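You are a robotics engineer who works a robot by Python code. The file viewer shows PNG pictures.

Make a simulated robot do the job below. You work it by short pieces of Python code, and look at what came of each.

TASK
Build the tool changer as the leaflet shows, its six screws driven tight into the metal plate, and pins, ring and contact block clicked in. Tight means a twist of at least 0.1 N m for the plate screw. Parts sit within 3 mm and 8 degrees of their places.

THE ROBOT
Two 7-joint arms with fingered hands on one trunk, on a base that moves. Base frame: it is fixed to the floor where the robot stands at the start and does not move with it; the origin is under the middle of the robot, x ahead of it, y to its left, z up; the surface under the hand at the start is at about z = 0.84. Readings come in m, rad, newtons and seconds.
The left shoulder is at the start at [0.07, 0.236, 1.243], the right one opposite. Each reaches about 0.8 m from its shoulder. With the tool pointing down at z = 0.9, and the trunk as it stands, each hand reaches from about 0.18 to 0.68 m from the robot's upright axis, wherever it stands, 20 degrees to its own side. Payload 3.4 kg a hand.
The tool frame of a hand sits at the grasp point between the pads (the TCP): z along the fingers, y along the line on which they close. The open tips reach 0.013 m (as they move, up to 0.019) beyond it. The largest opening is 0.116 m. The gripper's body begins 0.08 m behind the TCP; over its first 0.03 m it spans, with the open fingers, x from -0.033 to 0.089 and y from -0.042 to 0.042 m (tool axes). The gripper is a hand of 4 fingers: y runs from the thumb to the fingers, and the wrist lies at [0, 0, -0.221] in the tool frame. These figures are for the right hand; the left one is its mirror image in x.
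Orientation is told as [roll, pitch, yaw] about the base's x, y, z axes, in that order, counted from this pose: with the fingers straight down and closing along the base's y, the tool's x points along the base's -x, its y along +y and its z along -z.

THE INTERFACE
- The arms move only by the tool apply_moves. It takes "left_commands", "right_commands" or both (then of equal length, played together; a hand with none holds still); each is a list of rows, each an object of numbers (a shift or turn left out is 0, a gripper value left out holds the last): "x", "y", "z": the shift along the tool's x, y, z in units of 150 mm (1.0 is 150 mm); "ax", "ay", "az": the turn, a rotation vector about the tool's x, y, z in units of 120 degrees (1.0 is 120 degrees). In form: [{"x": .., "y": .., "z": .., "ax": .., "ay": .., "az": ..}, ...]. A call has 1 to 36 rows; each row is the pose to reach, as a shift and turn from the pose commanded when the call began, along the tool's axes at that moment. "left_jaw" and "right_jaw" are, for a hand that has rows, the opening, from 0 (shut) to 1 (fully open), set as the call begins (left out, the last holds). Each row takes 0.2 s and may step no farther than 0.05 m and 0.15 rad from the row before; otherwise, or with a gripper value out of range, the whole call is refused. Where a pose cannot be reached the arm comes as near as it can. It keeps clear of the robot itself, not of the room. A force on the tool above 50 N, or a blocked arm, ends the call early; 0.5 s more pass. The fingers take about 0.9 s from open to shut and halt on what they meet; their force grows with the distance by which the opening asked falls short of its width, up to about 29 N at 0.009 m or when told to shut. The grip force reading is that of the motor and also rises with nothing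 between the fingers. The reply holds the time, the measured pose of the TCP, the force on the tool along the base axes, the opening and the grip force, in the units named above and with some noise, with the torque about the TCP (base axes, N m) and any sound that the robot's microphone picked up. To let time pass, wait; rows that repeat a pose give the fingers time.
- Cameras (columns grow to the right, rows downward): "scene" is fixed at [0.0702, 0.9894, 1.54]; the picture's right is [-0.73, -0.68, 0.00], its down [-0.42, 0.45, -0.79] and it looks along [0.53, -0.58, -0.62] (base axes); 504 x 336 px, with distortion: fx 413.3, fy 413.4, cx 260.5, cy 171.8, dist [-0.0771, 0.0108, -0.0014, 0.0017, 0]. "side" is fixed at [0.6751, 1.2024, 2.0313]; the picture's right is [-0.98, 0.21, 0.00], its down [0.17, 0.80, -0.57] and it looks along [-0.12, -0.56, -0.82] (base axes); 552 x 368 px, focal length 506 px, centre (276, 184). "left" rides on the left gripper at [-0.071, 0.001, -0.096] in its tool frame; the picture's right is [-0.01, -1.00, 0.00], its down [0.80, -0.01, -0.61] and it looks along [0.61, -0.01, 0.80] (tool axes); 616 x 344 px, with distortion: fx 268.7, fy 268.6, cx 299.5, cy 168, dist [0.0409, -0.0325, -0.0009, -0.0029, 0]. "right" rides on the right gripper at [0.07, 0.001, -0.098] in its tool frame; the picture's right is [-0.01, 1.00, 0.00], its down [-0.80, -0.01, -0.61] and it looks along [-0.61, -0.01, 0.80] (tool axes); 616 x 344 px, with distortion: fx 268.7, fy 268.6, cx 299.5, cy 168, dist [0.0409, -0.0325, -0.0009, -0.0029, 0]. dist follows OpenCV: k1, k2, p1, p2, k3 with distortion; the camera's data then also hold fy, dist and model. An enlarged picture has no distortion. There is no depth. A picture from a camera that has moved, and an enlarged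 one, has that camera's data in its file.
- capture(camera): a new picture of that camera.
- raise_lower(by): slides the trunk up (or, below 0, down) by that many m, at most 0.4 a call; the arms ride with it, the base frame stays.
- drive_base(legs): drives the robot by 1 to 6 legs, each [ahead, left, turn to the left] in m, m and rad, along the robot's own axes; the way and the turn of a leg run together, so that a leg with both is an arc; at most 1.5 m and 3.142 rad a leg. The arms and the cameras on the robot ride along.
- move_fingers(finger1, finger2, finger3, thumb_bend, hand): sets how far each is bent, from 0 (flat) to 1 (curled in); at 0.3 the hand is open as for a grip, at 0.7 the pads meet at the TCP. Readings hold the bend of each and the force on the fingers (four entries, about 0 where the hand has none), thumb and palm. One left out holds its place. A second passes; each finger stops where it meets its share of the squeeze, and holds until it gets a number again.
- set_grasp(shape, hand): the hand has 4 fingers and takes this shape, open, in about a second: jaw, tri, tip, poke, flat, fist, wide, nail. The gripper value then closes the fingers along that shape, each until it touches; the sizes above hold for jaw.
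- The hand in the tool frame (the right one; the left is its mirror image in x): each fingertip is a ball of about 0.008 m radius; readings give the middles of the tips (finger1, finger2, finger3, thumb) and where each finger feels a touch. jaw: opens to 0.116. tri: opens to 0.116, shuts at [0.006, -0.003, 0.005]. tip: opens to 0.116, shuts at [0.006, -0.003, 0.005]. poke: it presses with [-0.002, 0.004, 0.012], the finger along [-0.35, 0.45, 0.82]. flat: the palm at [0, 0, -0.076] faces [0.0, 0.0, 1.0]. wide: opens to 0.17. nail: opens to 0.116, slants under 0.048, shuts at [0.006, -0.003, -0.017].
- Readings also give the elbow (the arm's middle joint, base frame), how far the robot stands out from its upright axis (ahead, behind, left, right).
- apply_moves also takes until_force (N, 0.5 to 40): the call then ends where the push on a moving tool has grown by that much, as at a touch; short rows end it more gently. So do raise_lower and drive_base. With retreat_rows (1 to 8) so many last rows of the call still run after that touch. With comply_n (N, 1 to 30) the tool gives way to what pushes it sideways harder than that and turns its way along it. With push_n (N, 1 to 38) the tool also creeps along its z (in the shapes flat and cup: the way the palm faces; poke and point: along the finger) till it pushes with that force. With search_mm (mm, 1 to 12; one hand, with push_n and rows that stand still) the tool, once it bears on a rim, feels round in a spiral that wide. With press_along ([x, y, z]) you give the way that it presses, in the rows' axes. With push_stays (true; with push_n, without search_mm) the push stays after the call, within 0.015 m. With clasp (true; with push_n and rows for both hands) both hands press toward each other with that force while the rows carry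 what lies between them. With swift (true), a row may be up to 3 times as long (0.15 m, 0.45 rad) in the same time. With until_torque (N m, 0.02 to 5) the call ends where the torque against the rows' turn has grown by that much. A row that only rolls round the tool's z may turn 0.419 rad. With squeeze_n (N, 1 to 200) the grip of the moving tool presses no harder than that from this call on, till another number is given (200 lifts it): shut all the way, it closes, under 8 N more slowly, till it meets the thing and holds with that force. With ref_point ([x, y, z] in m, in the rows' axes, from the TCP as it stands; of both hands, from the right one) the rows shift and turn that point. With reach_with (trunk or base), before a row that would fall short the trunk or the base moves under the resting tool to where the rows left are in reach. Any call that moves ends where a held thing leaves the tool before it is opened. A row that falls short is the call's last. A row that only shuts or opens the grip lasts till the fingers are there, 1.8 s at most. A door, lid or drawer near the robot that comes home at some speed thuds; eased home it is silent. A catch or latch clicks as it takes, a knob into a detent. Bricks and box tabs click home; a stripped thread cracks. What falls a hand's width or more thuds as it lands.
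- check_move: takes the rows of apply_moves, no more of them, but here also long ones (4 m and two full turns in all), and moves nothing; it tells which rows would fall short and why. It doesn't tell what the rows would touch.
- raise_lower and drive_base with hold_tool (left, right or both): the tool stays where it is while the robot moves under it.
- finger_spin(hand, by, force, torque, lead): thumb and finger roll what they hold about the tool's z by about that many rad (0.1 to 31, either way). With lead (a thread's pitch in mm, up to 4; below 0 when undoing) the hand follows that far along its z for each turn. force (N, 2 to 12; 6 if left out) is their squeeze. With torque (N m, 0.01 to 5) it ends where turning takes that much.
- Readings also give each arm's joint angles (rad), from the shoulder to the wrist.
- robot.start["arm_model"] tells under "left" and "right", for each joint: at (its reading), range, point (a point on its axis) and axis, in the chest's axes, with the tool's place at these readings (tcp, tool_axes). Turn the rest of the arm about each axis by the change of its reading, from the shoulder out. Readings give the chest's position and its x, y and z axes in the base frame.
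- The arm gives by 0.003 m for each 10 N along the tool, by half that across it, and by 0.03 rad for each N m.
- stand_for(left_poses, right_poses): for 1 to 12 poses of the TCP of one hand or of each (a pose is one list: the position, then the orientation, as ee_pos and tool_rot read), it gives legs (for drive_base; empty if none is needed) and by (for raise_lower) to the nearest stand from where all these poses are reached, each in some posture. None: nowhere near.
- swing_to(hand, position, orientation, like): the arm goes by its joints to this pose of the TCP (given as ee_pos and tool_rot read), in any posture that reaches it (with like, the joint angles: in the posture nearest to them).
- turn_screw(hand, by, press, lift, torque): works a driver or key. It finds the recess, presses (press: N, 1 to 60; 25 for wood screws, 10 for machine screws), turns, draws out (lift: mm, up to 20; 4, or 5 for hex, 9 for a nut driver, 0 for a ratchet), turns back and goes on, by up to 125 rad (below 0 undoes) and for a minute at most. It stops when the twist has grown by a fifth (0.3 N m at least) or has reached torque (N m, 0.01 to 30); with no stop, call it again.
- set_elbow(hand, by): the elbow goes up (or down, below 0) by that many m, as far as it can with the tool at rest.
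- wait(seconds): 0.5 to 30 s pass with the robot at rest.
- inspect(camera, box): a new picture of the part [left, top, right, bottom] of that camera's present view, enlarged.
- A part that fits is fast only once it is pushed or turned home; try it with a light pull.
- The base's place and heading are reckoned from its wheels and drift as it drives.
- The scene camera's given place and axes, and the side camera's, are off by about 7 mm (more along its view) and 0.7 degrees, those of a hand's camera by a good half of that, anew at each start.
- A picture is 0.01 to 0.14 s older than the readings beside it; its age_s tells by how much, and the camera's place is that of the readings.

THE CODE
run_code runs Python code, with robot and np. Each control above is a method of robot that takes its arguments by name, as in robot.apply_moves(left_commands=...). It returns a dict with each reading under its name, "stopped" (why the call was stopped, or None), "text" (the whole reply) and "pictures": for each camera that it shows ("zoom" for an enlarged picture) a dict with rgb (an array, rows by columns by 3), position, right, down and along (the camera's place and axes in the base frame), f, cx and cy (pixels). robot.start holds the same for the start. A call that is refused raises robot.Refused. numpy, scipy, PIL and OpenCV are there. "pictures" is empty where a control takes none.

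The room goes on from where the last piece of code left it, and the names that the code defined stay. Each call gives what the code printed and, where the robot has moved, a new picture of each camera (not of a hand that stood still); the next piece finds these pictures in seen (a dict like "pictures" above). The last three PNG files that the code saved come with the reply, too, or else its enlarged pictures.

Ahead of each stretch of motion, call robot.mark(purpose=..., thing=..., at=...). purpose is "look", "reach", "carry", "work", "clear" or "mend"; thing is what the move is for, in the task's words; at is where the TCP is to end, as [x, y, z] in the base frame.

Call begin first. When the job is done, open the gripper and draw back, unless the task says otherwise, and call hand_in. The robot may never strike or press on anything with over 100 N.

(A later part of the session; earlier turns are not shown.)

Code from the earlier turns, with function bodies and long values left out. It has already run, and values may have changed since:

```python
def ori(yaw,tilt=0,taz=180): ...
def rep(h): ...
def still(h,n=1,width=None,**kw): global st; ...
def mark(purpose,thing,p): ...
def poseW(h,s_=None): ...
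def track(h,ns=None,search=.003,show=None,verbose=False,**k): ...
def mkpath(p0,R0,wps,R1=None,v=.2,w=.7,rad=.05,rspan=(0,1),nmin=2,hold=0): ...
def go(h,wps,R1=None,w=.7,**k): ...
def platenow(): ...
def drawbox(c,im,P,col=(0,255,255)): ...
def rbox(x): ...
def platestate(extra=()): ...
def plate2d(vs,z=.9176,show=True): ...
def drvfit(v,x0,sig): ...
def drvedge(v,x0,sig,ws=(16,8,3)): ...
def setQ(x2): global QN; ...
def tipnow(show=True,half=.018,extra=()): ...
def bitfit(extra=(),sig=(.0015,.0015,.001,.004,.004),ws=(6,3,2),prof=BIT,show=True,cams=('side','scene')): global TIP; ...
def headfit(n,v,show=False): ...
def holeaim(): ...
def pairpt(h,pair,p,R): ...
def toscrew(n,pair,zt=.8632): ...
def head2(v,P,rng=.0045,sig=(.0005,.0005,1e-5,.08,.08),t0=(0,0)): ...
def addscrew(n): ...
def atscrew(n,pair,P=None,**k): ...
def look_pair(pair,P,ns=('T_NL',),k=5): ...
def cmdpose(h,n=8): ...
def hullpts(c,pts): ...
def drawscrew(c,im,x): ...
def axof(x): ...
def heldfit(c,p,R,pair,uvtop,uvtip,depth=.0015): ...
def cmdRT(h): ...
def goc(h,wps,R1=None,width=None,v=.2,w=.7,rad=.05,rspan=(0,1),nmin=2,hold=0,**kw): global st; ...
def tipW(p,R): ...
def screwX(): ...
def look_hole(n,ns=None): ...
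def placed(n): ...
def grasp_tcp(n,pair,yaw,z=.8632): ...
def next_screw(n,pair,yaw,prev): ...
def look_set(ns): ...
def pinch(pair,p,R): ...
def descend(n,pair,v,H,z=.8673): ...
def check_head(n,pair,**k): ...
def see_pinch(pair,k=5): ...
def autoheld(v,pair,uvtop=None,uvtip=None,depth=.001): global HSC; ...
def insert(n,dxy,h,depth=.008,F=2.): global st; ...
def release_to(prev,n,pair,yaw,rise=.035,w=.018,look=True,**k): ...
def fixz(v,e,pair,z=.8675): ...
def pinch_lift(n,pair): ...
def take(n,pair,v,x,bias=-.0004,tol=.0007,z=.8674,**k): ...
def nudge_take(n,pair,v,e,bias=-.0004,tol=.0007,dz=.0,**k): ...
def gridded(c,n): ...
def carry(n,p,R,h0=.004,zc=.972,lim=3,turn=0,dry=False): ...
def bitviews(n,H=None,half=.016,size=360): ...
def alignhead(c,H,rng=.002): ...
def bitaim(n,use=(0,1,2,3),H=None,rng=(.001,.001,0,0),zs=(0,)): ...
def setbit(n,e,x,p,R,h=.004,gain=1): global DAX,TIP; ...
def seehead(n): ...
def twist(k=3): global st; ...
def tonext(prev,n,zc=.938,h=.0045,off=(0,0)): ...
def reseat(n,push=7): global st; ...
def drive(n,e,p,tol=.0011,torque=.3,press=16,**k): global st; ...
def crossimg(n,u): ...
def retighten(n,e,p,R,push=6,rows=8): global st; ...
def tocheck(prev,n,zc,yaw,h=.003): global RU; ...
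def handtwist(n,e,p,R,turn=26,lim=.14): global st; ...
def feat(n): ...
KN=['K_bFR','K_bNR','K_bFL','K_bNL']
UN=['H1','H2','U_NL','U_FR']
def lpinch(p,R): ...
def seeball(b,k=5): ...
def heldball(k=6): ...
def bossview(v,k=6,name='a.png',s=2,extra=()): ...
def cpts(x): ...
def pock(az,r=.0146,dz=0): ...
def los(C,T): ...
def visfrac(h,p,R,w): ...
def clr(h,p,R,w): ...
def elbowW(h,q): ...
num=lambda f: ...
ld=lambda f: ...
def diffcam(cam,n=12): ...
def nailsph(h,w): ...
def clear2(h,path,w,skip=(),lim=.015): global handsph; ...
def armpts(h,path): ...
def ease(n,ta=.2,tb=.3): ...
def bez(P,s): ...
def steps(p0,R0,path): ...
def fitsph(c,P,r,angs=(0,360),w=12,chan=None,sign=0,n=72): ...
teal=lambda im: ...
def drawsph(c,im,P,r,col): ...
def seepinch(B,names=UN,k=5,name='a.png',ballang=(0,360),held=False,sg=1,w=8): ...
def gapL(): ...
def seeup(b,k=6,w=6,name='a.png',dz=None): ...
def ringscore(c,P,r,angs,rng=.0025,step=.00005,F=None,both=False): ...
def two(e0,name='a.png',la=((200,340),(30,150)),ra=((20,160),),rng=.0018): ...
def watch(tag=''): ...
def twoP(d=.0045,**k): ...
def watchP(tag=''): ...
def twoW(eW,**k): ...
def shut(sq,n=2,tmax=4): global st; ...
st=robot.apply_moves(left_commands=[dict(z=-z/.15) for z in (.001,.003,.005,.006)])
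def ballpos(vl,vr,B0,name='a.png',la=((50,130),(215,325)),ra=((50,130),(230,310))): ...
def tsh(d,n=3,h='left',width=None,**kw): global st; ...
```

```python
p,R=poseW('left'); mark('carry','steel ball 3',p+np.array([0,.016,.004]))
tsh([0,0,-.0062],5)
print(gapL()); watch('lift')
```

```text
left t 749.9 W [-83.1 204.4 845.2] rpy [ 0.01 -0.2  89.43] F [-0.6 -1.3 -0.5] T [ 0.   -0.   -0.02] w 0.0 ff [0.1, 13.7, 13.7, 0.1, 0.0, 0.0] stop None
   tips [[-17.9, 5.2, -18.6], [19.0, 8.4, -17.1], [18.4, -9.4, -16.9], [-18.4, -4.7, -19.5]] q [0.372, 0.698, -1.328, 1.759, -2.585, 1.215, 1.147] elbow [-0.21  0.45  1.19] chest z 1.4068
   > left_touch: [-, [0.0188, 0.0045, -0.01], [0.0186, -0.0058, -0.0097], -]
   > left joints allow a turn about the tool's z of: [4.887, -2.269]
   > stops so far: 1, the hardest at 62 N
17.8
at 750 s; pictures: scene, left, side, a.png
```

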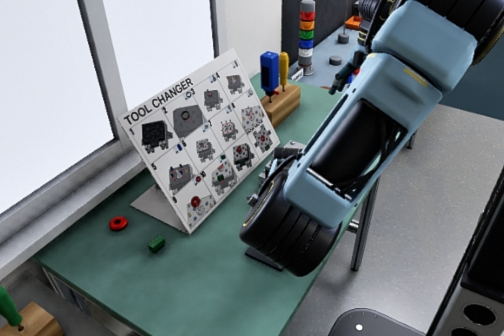

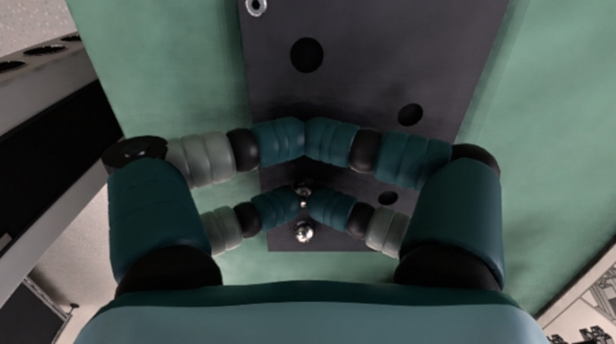

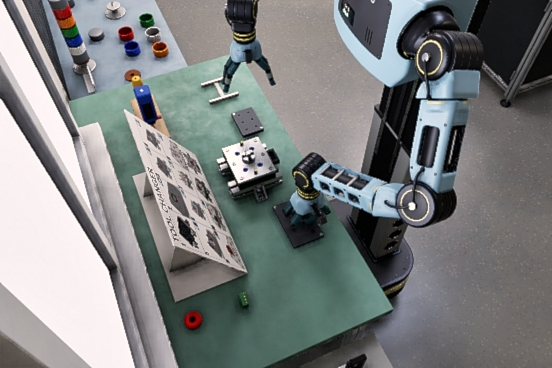

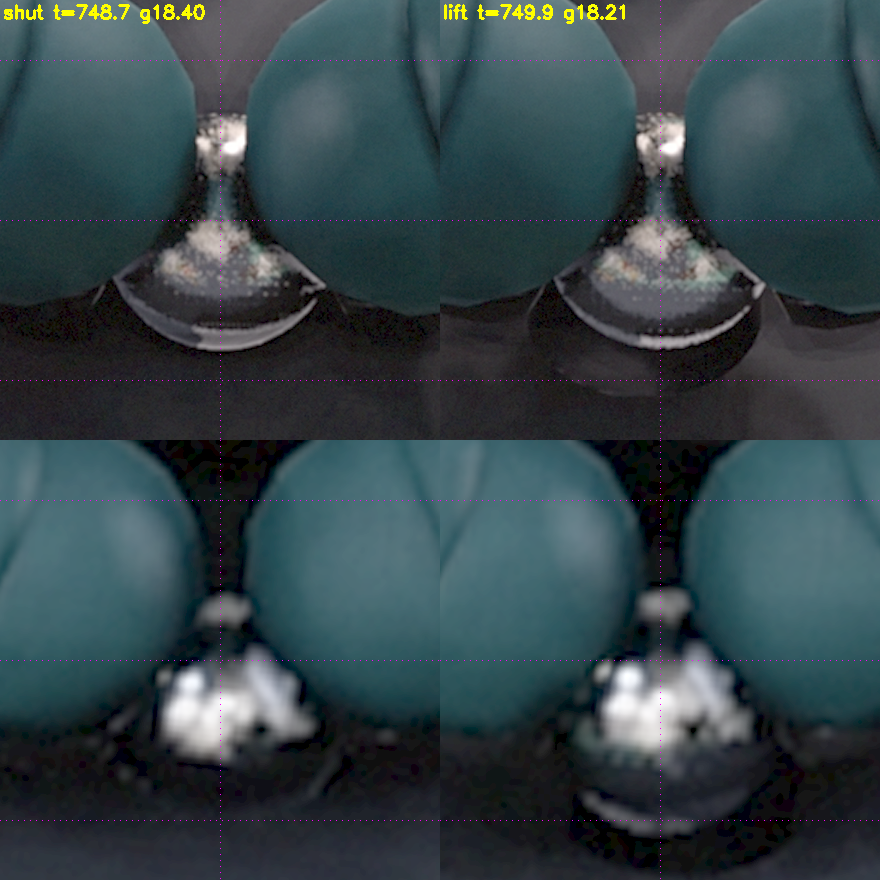

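```python
arc=[(-.3,-1.2),(-1.8,-2.0),(-4.5,-2.2),(-8,-2.2),(-11.5,-2.2),(-14.2,-1.9),(-15.6,-1.3),(-16,-.7),(-16,-.2)]
st=robot.apply_moves(left_commands=[dict(x=a/150,z=b/150) for a,b in arc]); rep('left')
watch('flat')
v,p,R=track('left',UN); print('ball z',(p+R@np.array([.0202,0,-.0085]))*1000)
```

```text
left t 752.9 W [-82.6 218.7 846.5] rpy [ 0.08 -0.19 89.46] F [-0.4  0.4 -0.2] T [0. 0. 0.] w 0.0 ff [0.0, 13.6, 13.7, 0.0, 0.0, 0.1] stop None
   tips [[-17.9, 5.2, -18.6], [19.0, 8.4, -17.1], [18.4, -9.4, -16.9], [-18.4, -4.7, -19.5]] q [0.365, 0.742, -1.321, 1.778, -2.573, 1.196, 1.131] elbow [-0.21  0.46  1.2 ] chest z 1.4068
   > left_touch: [-, [0.019, 0.0046, -0.01], [0.0191, -0.006, -0.0098], -]
   > left joints allow a turn about the tool's z of: [4.887, -2.269]
   > stops so far: 1, the hardest at 62 N
  seen left 1 [-83.35 218.55 846.59] [ 0.08 -0.19 89.48] d [-0.7 -0.3  0.1  0.1  0.   0.3]
ball z [-83.5229 198.323  855.0178]
at 753 s; pictures: scene, left, side, a.png
```

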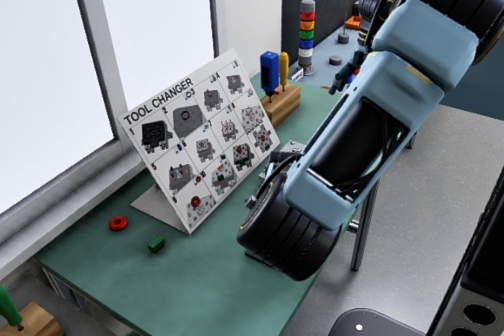

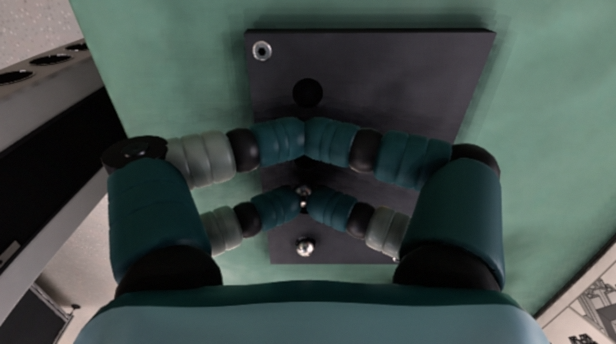

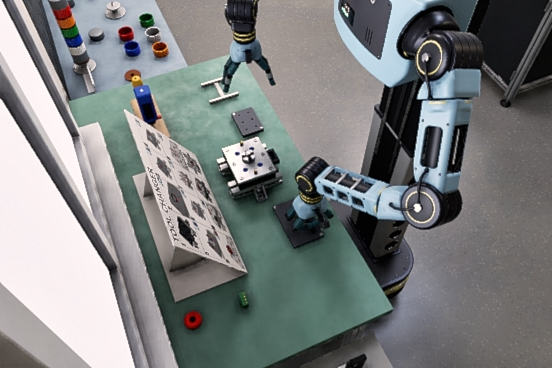

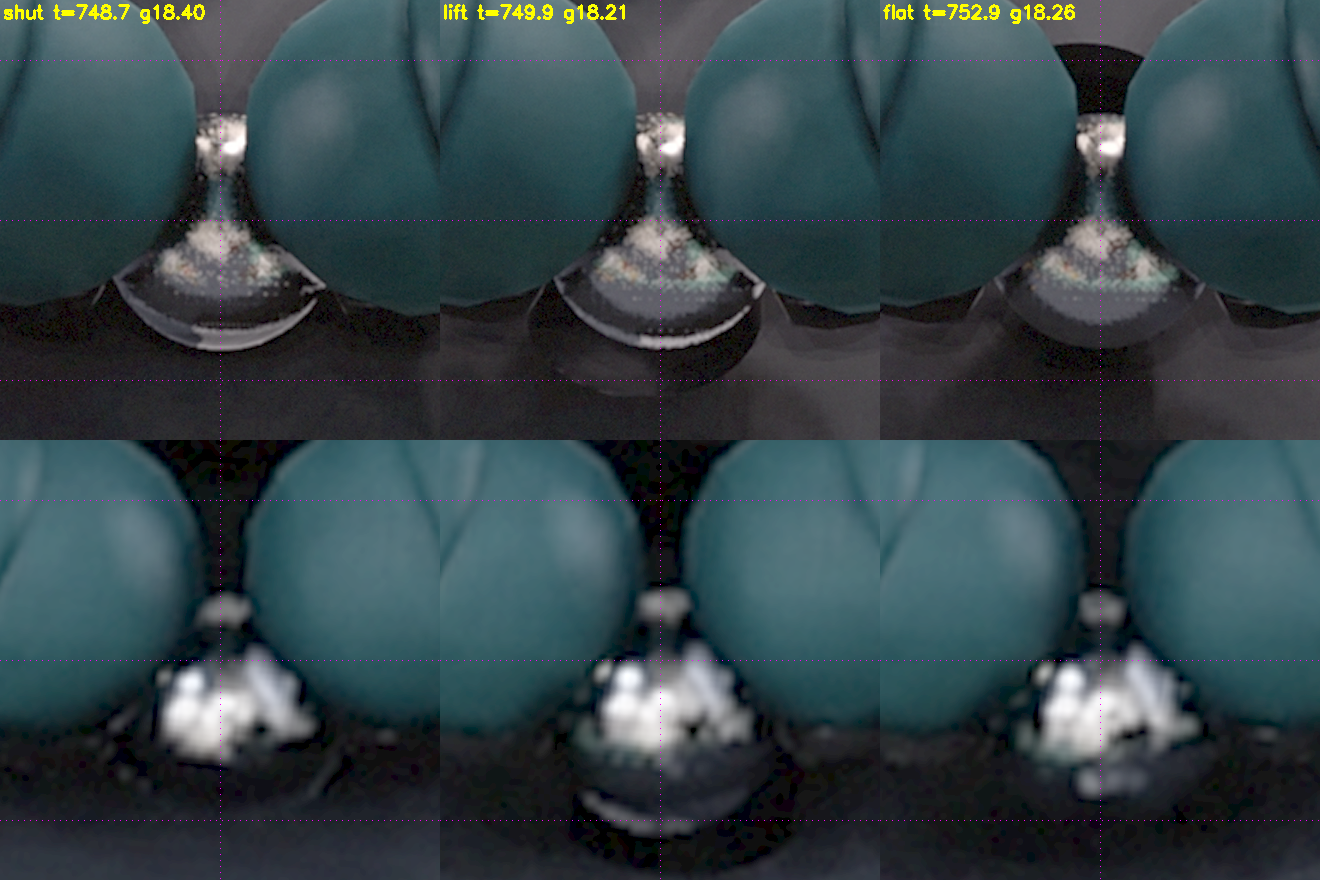

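```python
st=robot.apply_moves(left_commands=[dict(z=b/150) for b in (.6,1.1,1.1,1.1)]); rep('left')
```

```text
left t 753.8 W [-83.4 217.9 846.2] rpy [-0.05 -0.22 89.53] F [-0.2  0.5  0.2] T [-0.05 -0.02 -0.01] w 0.0 ff [0.1, 13.9, 13.9, 0.0, 0.0, 0.0] stop None
   tips [[-17.9, 5.2, -18.6], [19.0, 8.4, -17.1], [18.4, -9.4, -16.9], [-18.4, -4.7, -19.5]] q [0.363, 0.74, -1.321, 1.777, -2.574, 1.194, 1.131] elbow [-0.21  0.46  1.2 ] chest z 1.4068
   > left_mean force: [0.11, 0.0, 0.54]
   > left_touch: [-, [0.0187, 0.0044, -0.0103], [0.0191, -0.0066, -0.0105], -]
   > right_mean force: [-0.4, -0.02, -0.09]
   > left joints allow a turn about the tool's z of: [4.887, -2.269]
   > stops so far: 1, the hardest at 62 N
at 754 s; pictures: scene, side
```

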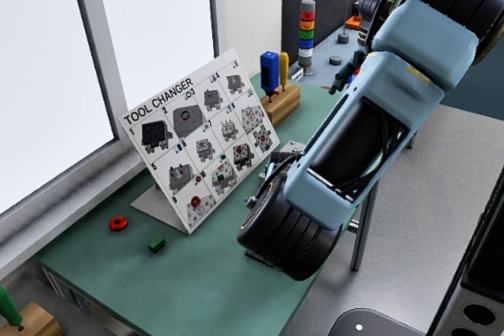

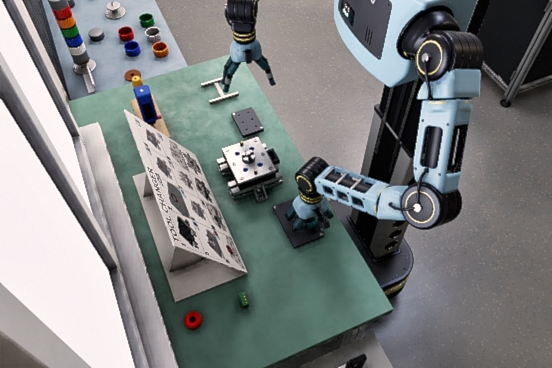

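```python
p,R=poseW('left'); mark('reach','steel ball 3',p+np.array([0,0,-.0038]))
tsh([.0004,0,.0038],3,width=.0135)
e,R=two([0,0,.004])
```

```text
left t 754.9 W [-83.8 219.2 842.5] rpy [ 0.07 -0.18 89.5 ] F [-0.4  0.1  0.1] T [-0.   -0.01  0.02] w 0.0134 ff [0.0, 0.0, 0.0, 0.0, 0.0, 0.0] stop None
   tips [[-18.3, 13.5, -16.4], [20.1, 15.6, -16.6], [19.1, -16.1, -16.7], [-19.8, -15.2, -16.9]] q [0.361, 0.735, -1.323, 1.765, -2.578, 1.185, 1.129] elbow [-0.21  0.46  1.2 ] chest z 1.4068
   > left joints allow a turn about the tool's z of: [4.887, -2.269]
   > stops so far: 1, the hardest at 62 N
  ball in pinch (tool) [ 1.46 -0.78  5.24] gap 31.62 up l -1.84 r -4.57
at 755 s; pictures: scene, left, side, a.png
```

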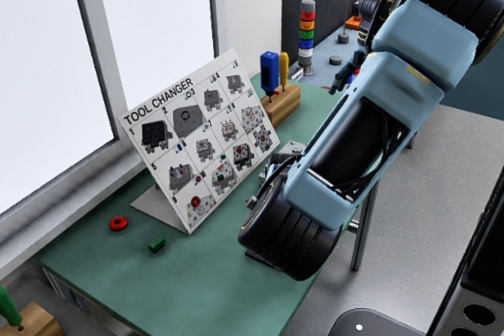

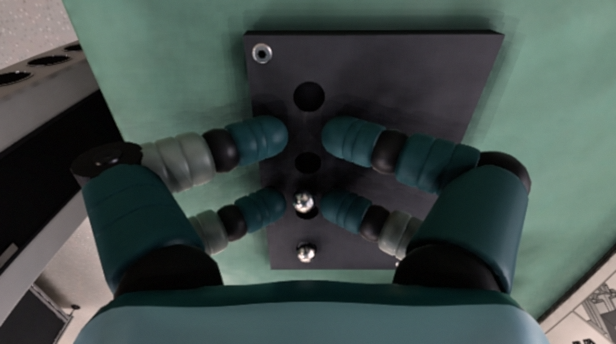

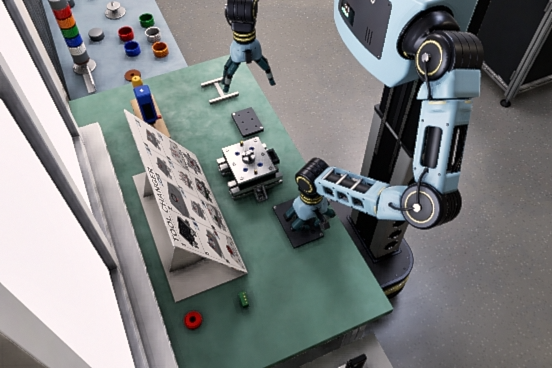

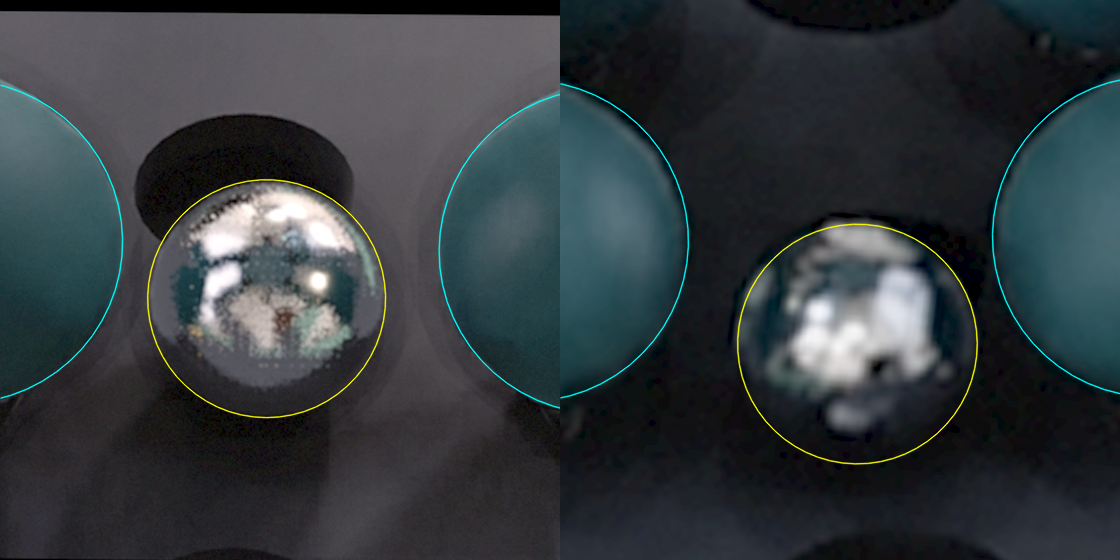

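```python
tsh([.0011,-.0004,.0010],2)
e,R=two([0,0,.004])
```

```text
left t 755.6 W [-83.7 217.5 840.8] rpy [ 0.14 -0.2  89.43] F [0.1 1.2 1.7] T [-0.03  0.04  0.01] w 0.0129 ff [0.3, 0.2, 0.4, 0.0, 0.6, 0.1] stop None
   tips [[-18.3, 13.5, -16.4], [19.2, 15.4, -17.0], [19.0, -14.8, -17.3], [-19.1, -14.1, -17.0]] q [0.361, 0.728, -1.323, 1.752, -2.578, 1.182, 1.127] elbow [-0.21  0.46  1.2 ] chest z 1.4068
   > left_touch: [[-0.0146, 0.0129, -0.0075], -, [0.0205, -0.0121, -0.0074], [-0.016, -0.0123, -0.0079]]
   > left joints allow a turn about the tool's z of: [4.887, -2.269]
   > stops so far: 1, the hardest at 62 N
  ball in pinch (tool) [ 0.52 -0.22  3.46] gap 29.72 up l -1.46 r -2.82
at 756 s; pictures: scene, side, a.png
```

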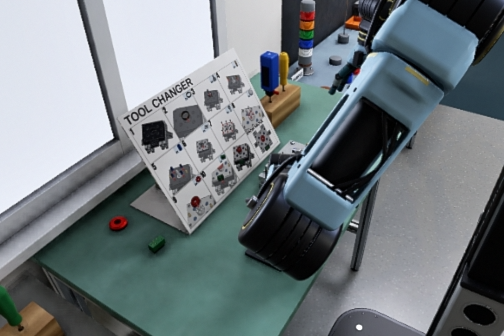

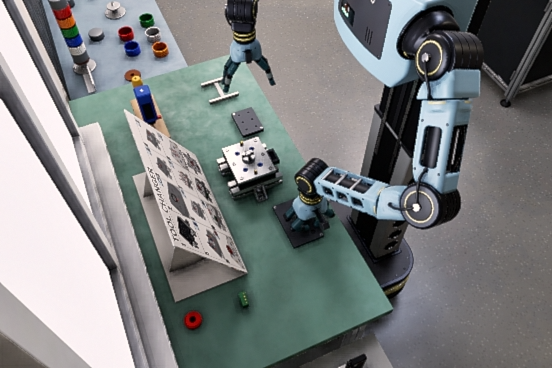

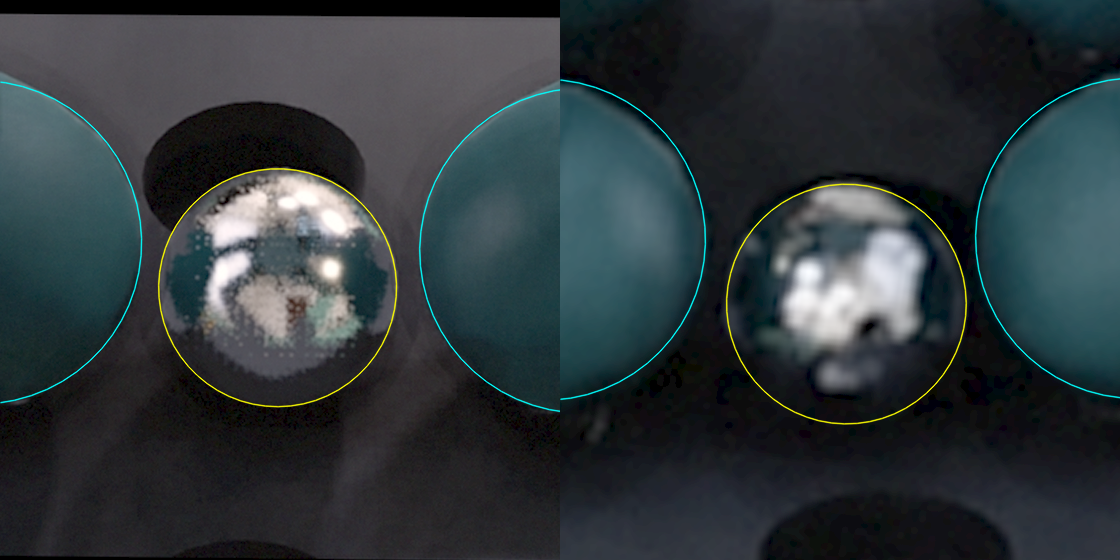

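```python
shut(5); print(gapL())
HP=[]; watch('shut')
if 20.5<gapL()<24.5:
    p,R=poseW('left'); mark('carry','steel ball 3',p+np.array([0,0,.008]))
    st=robot.apply_moves(left_commands=[dict(z=-z/.15) for z in (.001,.004,.007,.008)]); rep('left'); print(gapL())
    watch('lift8')
```

```text
left t 756.6 W [-83.6 217.4 840.5] rpy [ 0.14 -0.19 89.43] F [-0.1 -0.5  0.8] T [-0.03 -0.    0.01] w 0.0016 ff [0.0, 4.4, 4.4, 0.1, 0.1, 0.1] stop None
   tips [[-18.9, 7.0, -17.4], [19.3, 10.9, -18.2], [19.1, -12.1, -18.1], [-18.4, -6.6, -18.3]] q [0.361, 0.726, -1.323, 1.752, -2.578, 1.182, 1.126] elbow [-0.21  0.46  1.2 ] chest z 1.4068
   > left_mean force: [0.0, 0.12, 1.89]
   > left_touch: [-, [0.0191, 0.0058, -0.0159], [0.0194, -0.006, -0.0157], -]
   > right_mean force: [-0.25, -0.03, 0.13]
   > left joints allow a turn about the tool's z of: [4.887, -2.269]
   > stops so far: 1, the hardest at 62 N
left t 756.6 W [-83.6 217.4 840.5] rpy [ 0.14 -0.19 89.43] F [-0.1 -0.5  0.8] T [-0.03 -0.    0.01] w 0.0016 ff [0.0, 4.4, 4.4, 0.1, 0.1, 0.1] stop None
   tips [[-18.9, 7.0, -17.4], [19.3, 10.9, -18.2], [19.1, -12.1, -18.1], [-18.4, -6.6, -18.3]] q [0.361, 0.726, -1.323, 1.752, -2.578, 1.182, 1.126] elbow [-0.21  0.46  1.2 ] chest z 1.4068
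   > left_mean force: [0.0, 0.12, 1.89]
   > left_touch: [-, [0.0191, 0.0058, -0.0159], [0.0194, -0.006, -0.0157], -]
   > right_mean force: [-0.25, -0.03, 0.13]
   > left joints allow a turn about the tool's z of: [4.887, -2.269]
   > stops so far: 1, the hardest at 62 N
  motor 5.0
23.0
left t 757.8 W [-81.8 216.5 847.5] rpy [ 0.14 -0.19 89.52] F [-0.1 -0.5 -0.4] T [-0.02 -0.03 -0.  ] w 0.0016 ff [0.0, 5.3, 5.4, 0.0, 0.0, 0.0] stop None
   tips [[-19.9, 6.5, -18.7], [19.1, 10.8, -17.4], [19.3, -11.1, -16.8], [-19.7, -5.5, -18.2]] q [0.367, 0.737, -1.318, 1.778, -2.571, 1.201, 1.129] elbow [-0.21  0.46  1.2 ] chest z 1.4068
   > left_touch: [-, [0.019, 0.0056, -0.0153], [0.0195, -0.0053, -0.0159], -]
   > left joints allow a turn about the tool's z of: [4.887, -2.269]
   > stops so far: 1, the hardest at 62 N
21.900000000000002
at 758 s; pictures: scene, left, side, a.png
```

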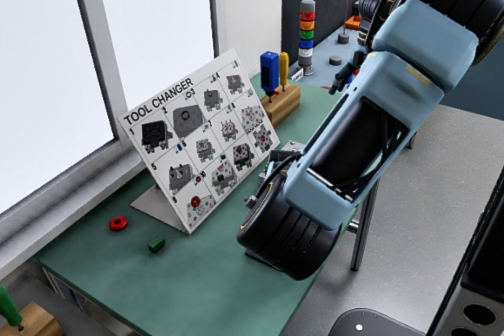

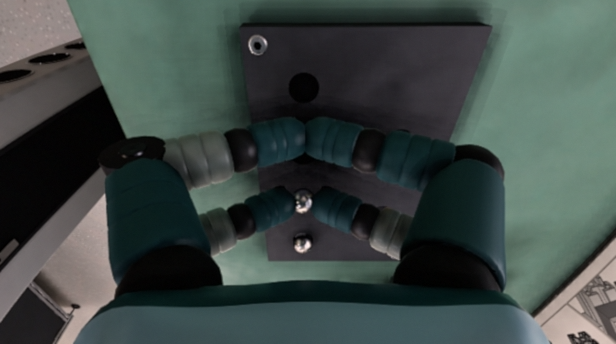

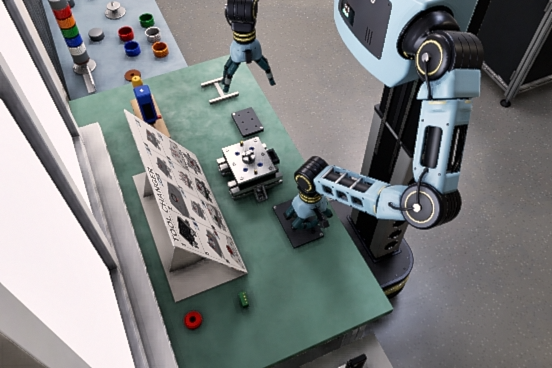

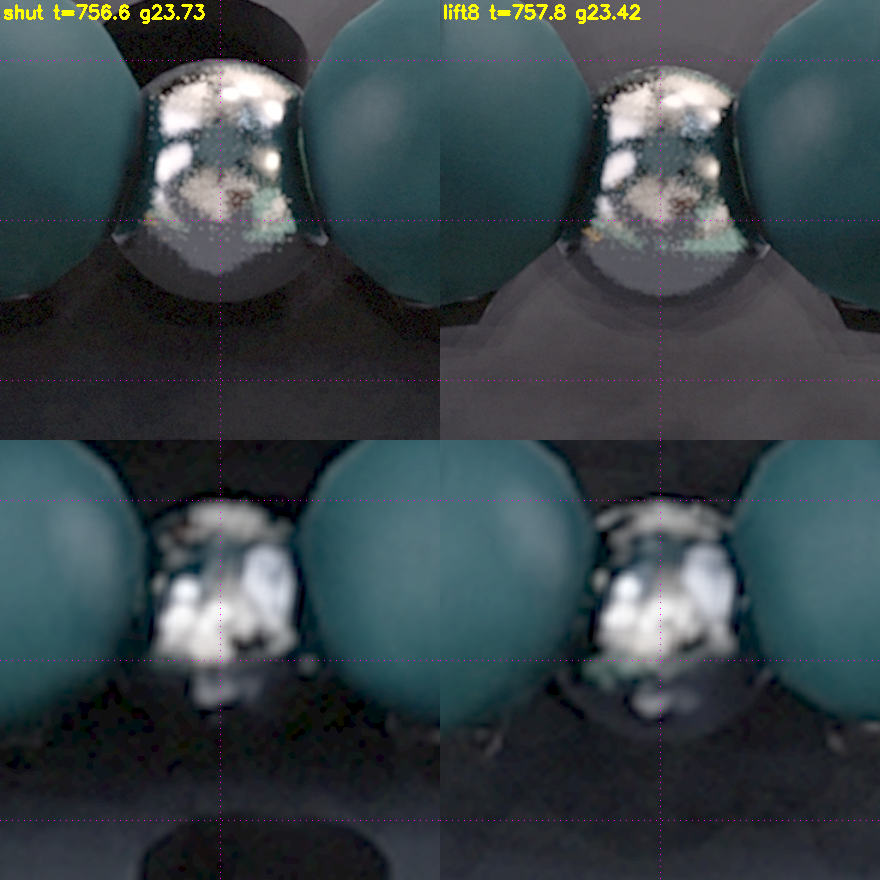

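```python
BT2=np.array([.0192,.0002,-.0129])
p,R=poseW('left'); R1=ori(-.5,0,0)
Bt=pock(180,.016); Bt[2]=.960; tgt=Bt-R1@BT2
w0=p+np.array([0,0,.05]); w1=np.array([-.055,.14,.957]); w2=tgt+np.array([-.004,.02,.009])
go('left',[w0,w1,w2,tgt],R1,v=.06,w=.4,rspan=(.15,.9),check=True)
path=mkpath(p,R,[w0,w1,w2,tgt],R1,.06,.4,.05,(.15,.9),2,0); print(len(path))
print(tgt)
```

```text
29 rows every row is in reach
left fingertips at the last pose, as now bent (base frame): [[0.589, 0.351, 0.968], [0.551, 0.348, 0.966], [0.555, 0.326, 0.966], [0.591, 0.339, 0.967]]
29
[ 0.0041 -0.0004  0.9471]
at 758 s; pictures: scene, side
```

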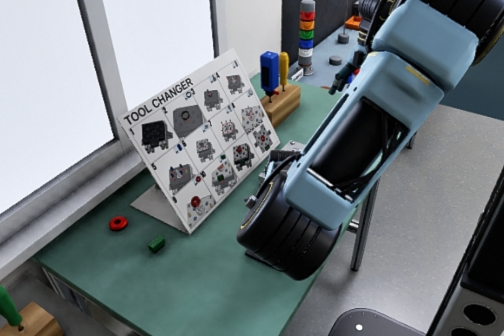

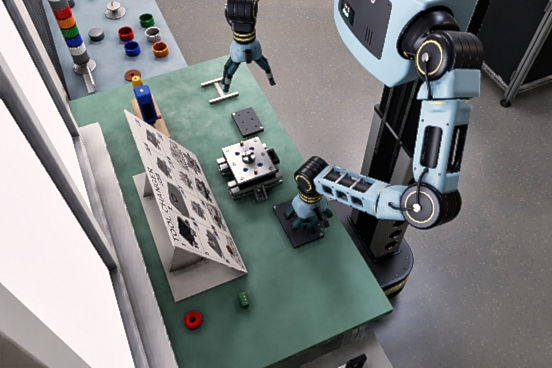

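```python
print(clear2('left',path,.006))
mark('carry','steel ball 3',tgt)
go('left',[w0,w1,w2,tgt],R1,v=.06,w=.4,rspan=(.15,.9))
watch('hover')
vl,pl,Rl=track('left',KN); vr,pr,Rr=track('right',KN)
B0=pl+Rl@BT2; print(np.round(B0*1000,2),pock(180)); B=ballpos(vl,vr,B0,name='b.png'); print(np.round(B*1000,2))
```

```text
clearance {'rod': (11.8, 1.0, -17), 'utray': (11.3, 0.0, -17), 'balls': (3.5, 0.0, -17)}
{'rod': (11.8, 1.0, -17), 'utray': (11.3, 0.0, -17), 'balls': (3.5, 0.0, -17)}
left t 763.9 W [  3.4  -1.4 947.8] rpy [-0.08  0.   -0.53] F [-0.4  0.1 -0.2] T [ 0.02 -0.01 -0.01] w 0.0014 ff [0.1, 5.0, 5.1, 0.0, 0.0, 0.1] stop None
   tips [[-19.9, 6.5, -18.7], [19.1, 10.8, -17.4], [19.3, -11.1, -16.8], [-19.7, -5.5, -18.2]] q [0.88, 0.077, -1.529, 1.368, -2.248, 1.422, -0.239] elbow [-0.09  0.29  1.23] chest z 1.4066
   > left_touch: [-, [0.0192, 0.0065, -0.0151], [0.0188, -0.006, -0.0156], -]
   > left joints allow a turn about the tool's z of: [2.967, -3.491]
   > stops so far: 1, the hardest at 62 N
  seen left 2 [  3.51  -1.06 948.25] [-0.09 -0.   -0.55] d [ 0.   0.4  0.5 -0.1 -0.1 -0.5]
  seen right 3 [ -75.57 -176.35 1028.89] [-0.24 -7.8  77.66] d [-0.2 -0.1 -0.   0.   0.3  0.3]
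[-15.69  -0.65 961.15] [-0.0137 -0.0001  0.936 ]
[-17.41  -0.52 959.11]
at 764 s; pictures: scene, left, side, a.png, b.png
```

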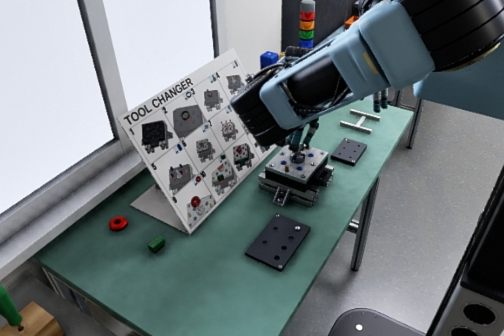

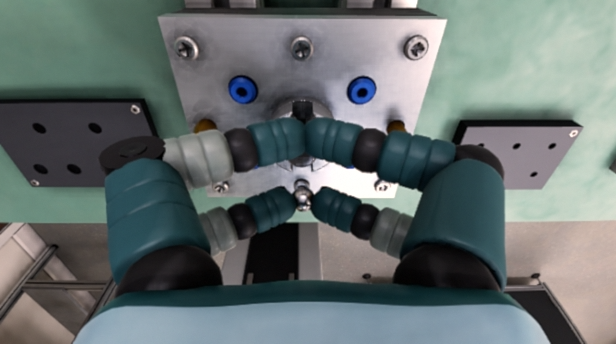

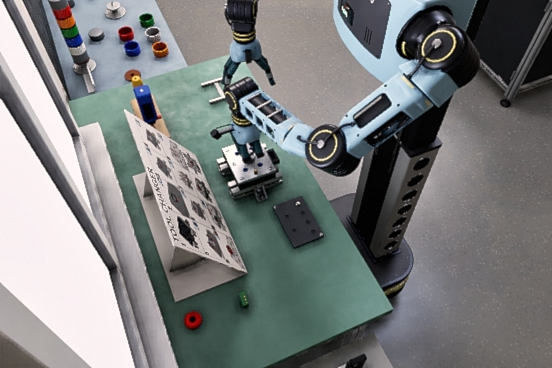

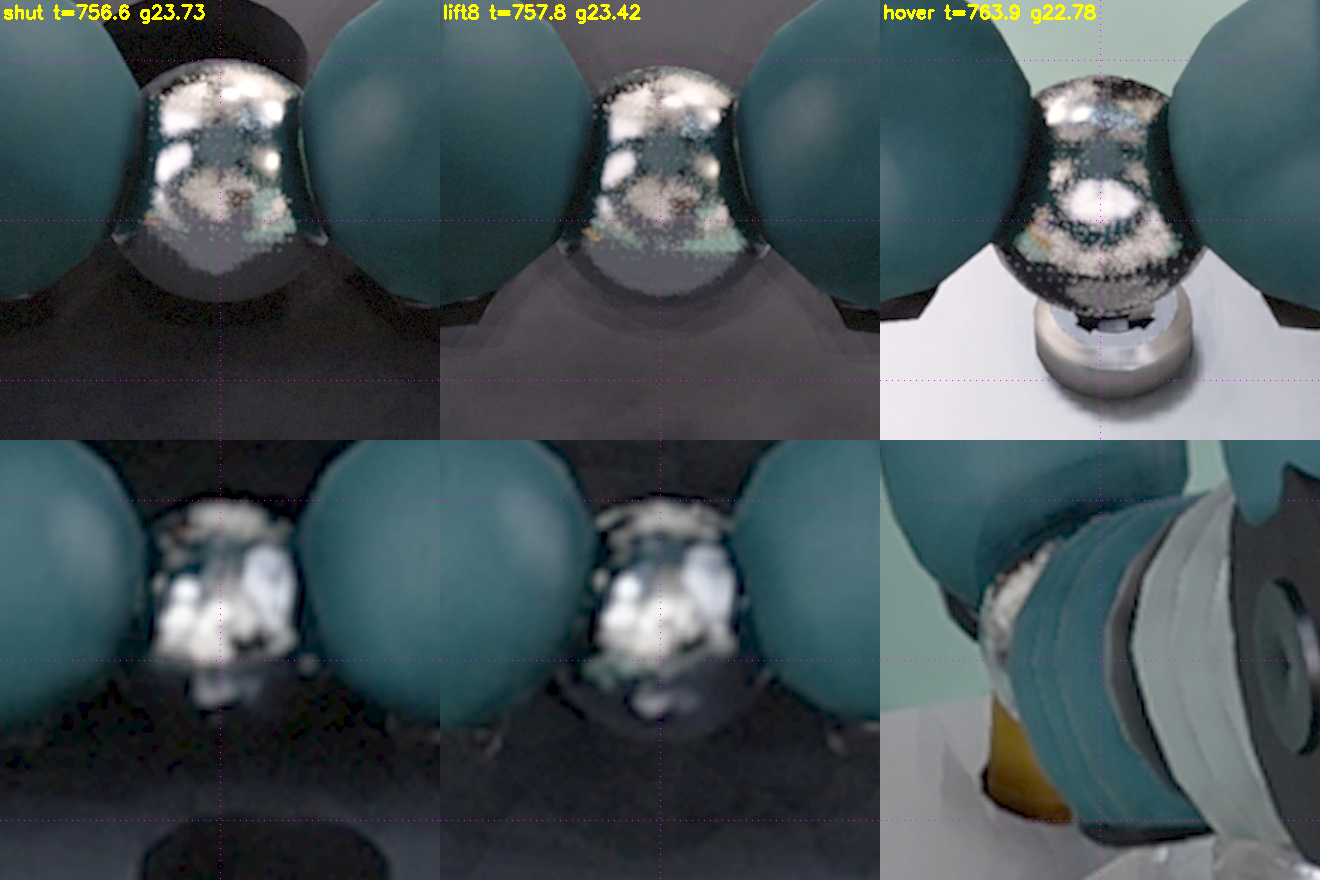

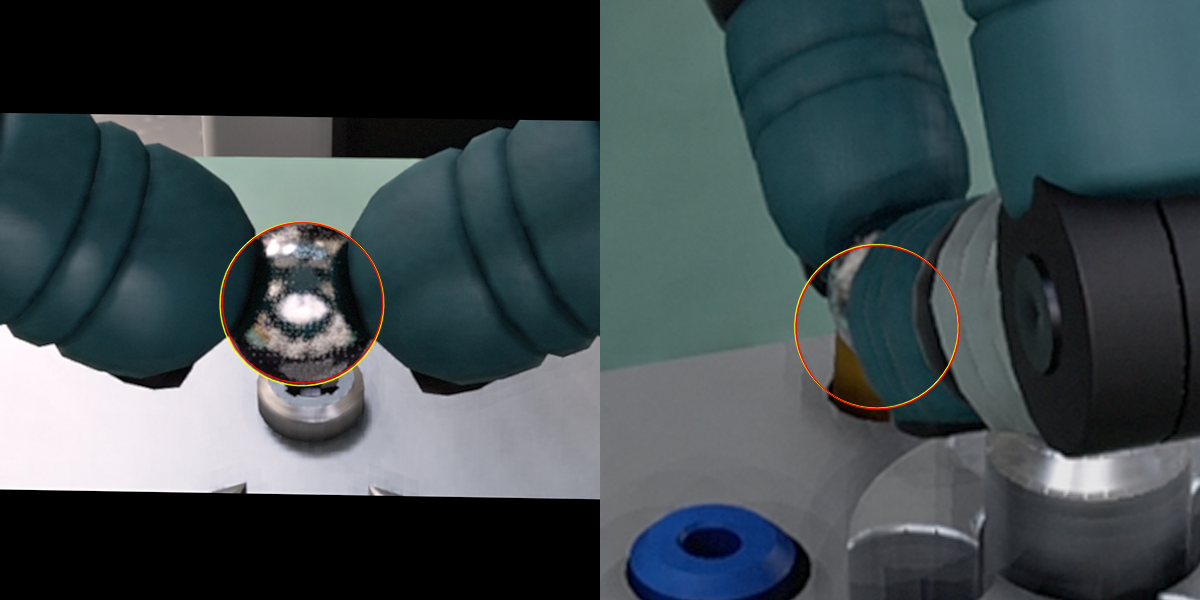

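```python
p,R=poseW('left'); d=np.array([.0003,.0004,-.0178])
mark('carry','steel ball 3',p+d)
go('left',[p+d],None,v=.025,until_force=3)
vl,pl,Rl=track('left',KN); vr,pr,Rr=track('right',KN)
B0=pl+Rl@np.array([.0189,.0002,-.0125]); print(np.round(B0*1000,2))
B=ballpos(vl,vr,B0); bossview(vr,extra=[B0],name='b.png')
```

```text
left t 766.1 W [  2.4  -0.3 931.8] rpy [-0.06 -0.02 -0.55] F [ 0.4  0.4 -0.5] T [-0.02  0.   -0.01] w 0.0014 ff [0.0, 5.0, 4.9, 0.0, 0.1, 0.1] stop None
   tips [[-19.9, 6.5, -18.7], [19.1, 10.8, -17.4], [19.3, -11.1, -16.8], [-19.7, -5.5, -18.2]] q [0.859, 0.066, -1.546, 1.321, -2.262, 1.381, -0.253] elbow [-0.09  0.29  1.23] chest z 1.4066
   > left_touch: [-, [0.019, 0.0061, -0.0158], [0.019, -0.0065, -0.0151], -]
   > left joints allow a turn about the tool's z of: [2.793, -3.491]
   > stops so far: 1, the hardest at 62 N
  seen left 4 [  2.71  -0.36 931.58] [-0.07 -0.01 -0.56] d [ 0.3 -0.  -0.3 -0.   0.1 -0.2]
  seen right 3 [ -75.56 -176.37 1028.88] [-0.23 -7.8  77.65] d [-0.2  0.  -0.   0.1  0.4  0.2]
[-16.19   0.04 944.08]
at 766 s; pictures: scene, left, side, a.png, b.png
```

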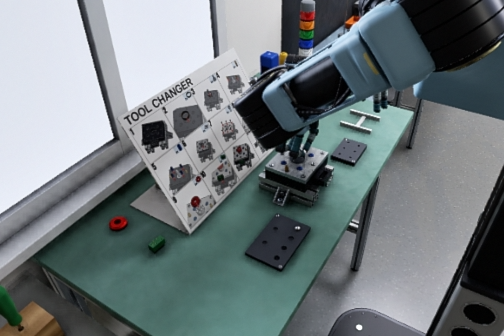

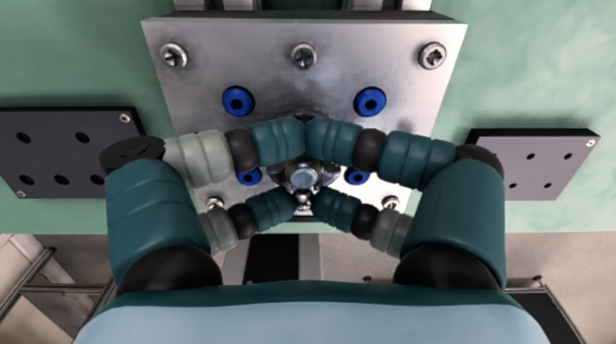

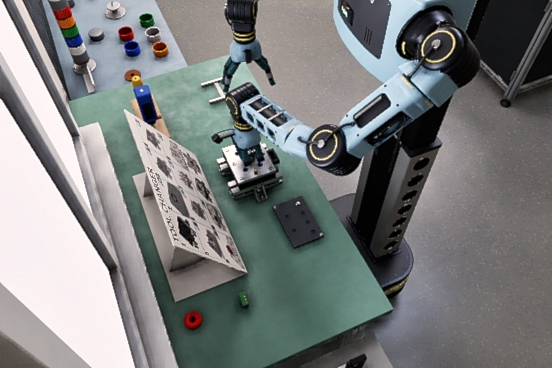

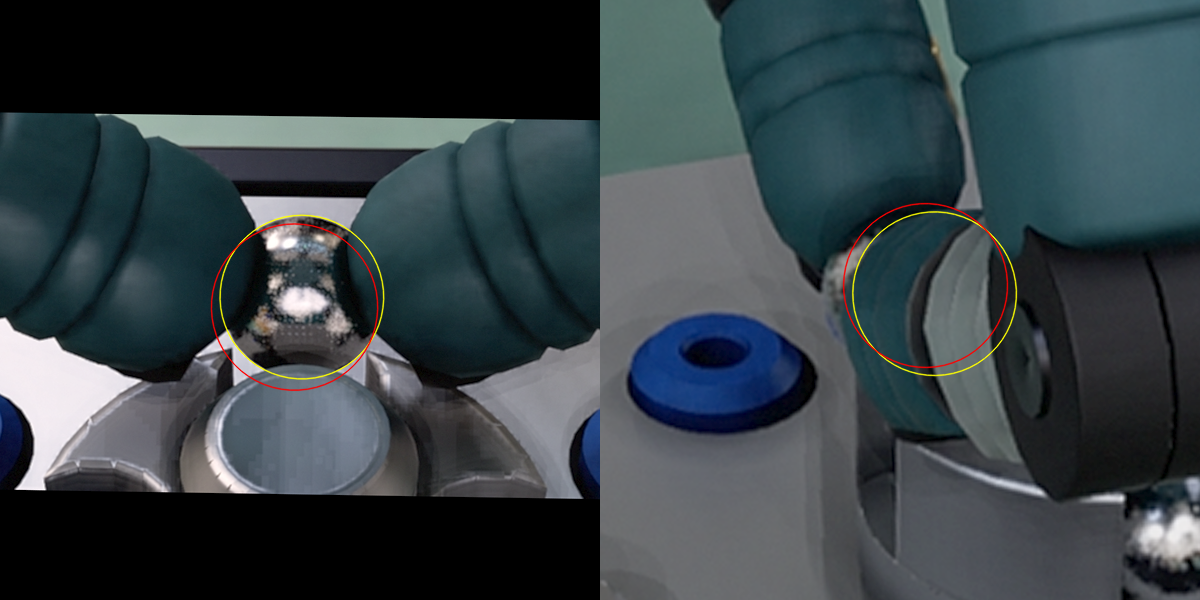

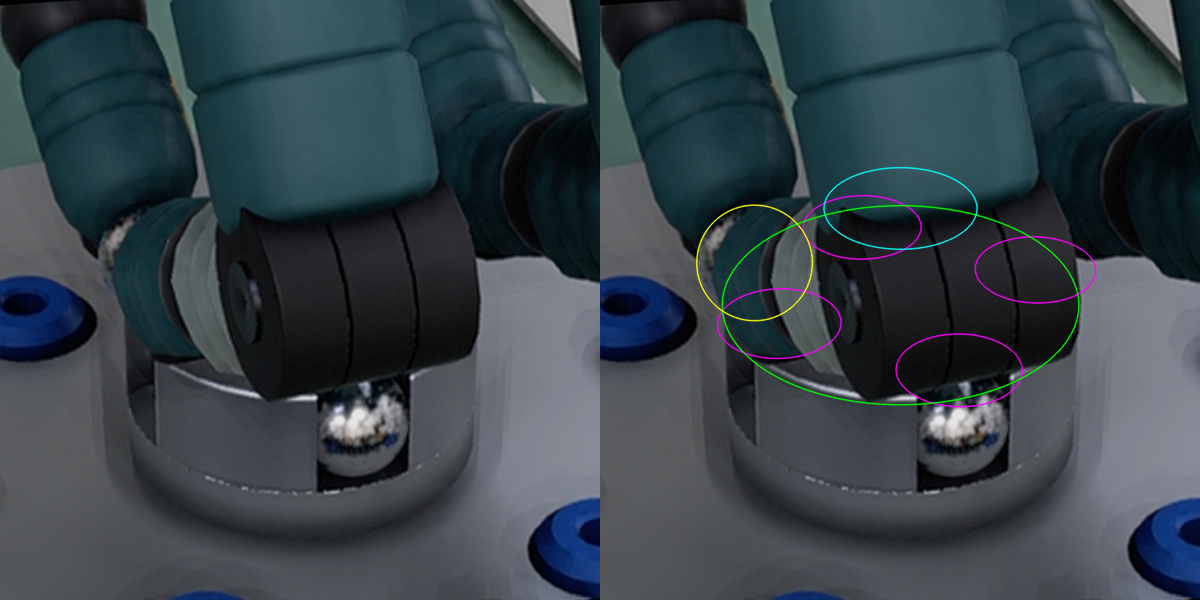

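```python
tsh([-.0017,0,.0006],3)
vl,pl,Rl=track('left',KN); vr,pr,Rr=track('right',KN)
B0=pl+Rl@np.array([.0189,.0002,-.0125]); print(np.round(B0*1000,2))
B=ballpos(vl,vr,B0)
```

```text
left t 766.8 W [  5.2   0.8 930.7] rpy [-0.11  0.03 -0.58] F [-0.3 -0.3 -0.4] T [ 0.04 -0.02  0.  ] w 0.0014 ff [0.1, 5.0, 5.0, 0.1, 0.1, 0.0] stop None
   tips [[-19.9, 6.5, -18.7], [19.1, 10.8, -17.4], [19.3, -11.1, -16.8], [-19.7, -5.5, -18.2]] q [0.86, 0.065, -1.545, 1.311, -2.258, 1.377, -0.26] elbow [-0.09  0.28  1.23] chest z 1.4066
   > left_touch: [-, [0.019, 0.0065, -0.0155], [0.0197, -0.0058, -0.0151], -]
   > left joints allow a turn about the tool's z of: [2.793, -3.491]
   > stops so far: 1, the hardest at 62 N
  seen left 4 [  5.     0.57 930.66] [-0.1   0.03 -0.57] d [-0.1 -0.3 -0.   0.2  0.   0.1]
  seen right 3 [ -75.56 -176.39 1028.88] [-0.23 -7.8  77.65] d [-0.2  0.  -0.   0.1  0.3  0.2]
[-13.9    0.98 943.17]
at 767 s; pictures: scene, side, a.png
```

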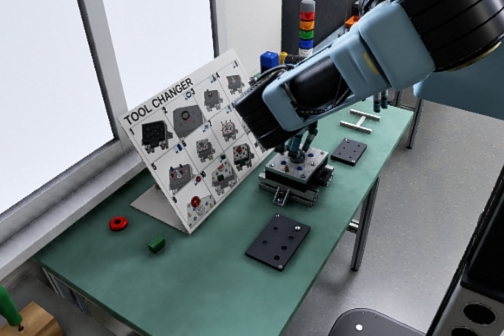

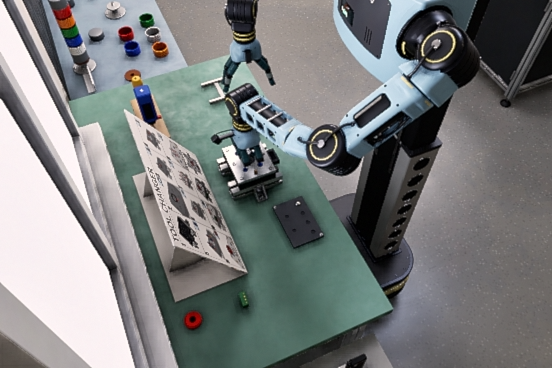

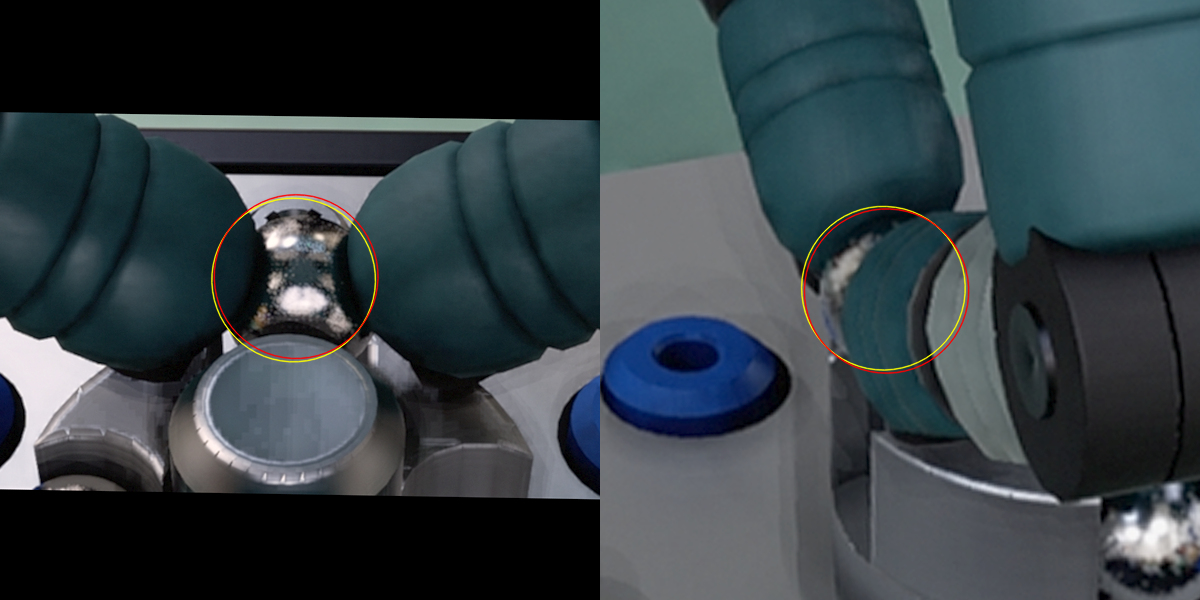

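```python
p,R=poseW('left'); mark('clear','steel ball 3',p)
still('left',2,.012)
vr,pr,Rr=track('right',KN); bossview(vr,name='b.png')
```

```text
left t 768.0 W [  5.4   0.9 930.7] rpy [-0.11  0.01 -0.58] F [ 0.1  0.2 -0.9] T [ 0.02 -0.04  0.01] w 0.0116 ff [0.0, 0.0, 0.0, 0.0, 0.0, 0.0] stop None
   tips [[-19.2, 14.3, -16.9], [18.4, 14.8, -17.0], [18.9, -13.8, -16.6], [-19.0, -12.9, -17.3]] q [0.86, 0.065, -1.545, 1.311, -2.258, 1.377, -0.26] elbow [-0.09  0.28  1.23] chest z 1.4066
   > left_mean force: [-0.01, -0.07, 0.11]
   > right_mean force: [0.21, -0.09, 0.1]
   > left joints allow a turn about the tool's z of: [2.793, -3.491]
   > stops so far: 1, the hardest at 62 N
  seen right 3 [ -75.57 -176.34 1028.89] [-0.23 -7.8  77.65] d [-0.2 -0.  -0.   0.   0.3  0.2]
at 768 s; pictures: scene, left, side, b.png
```

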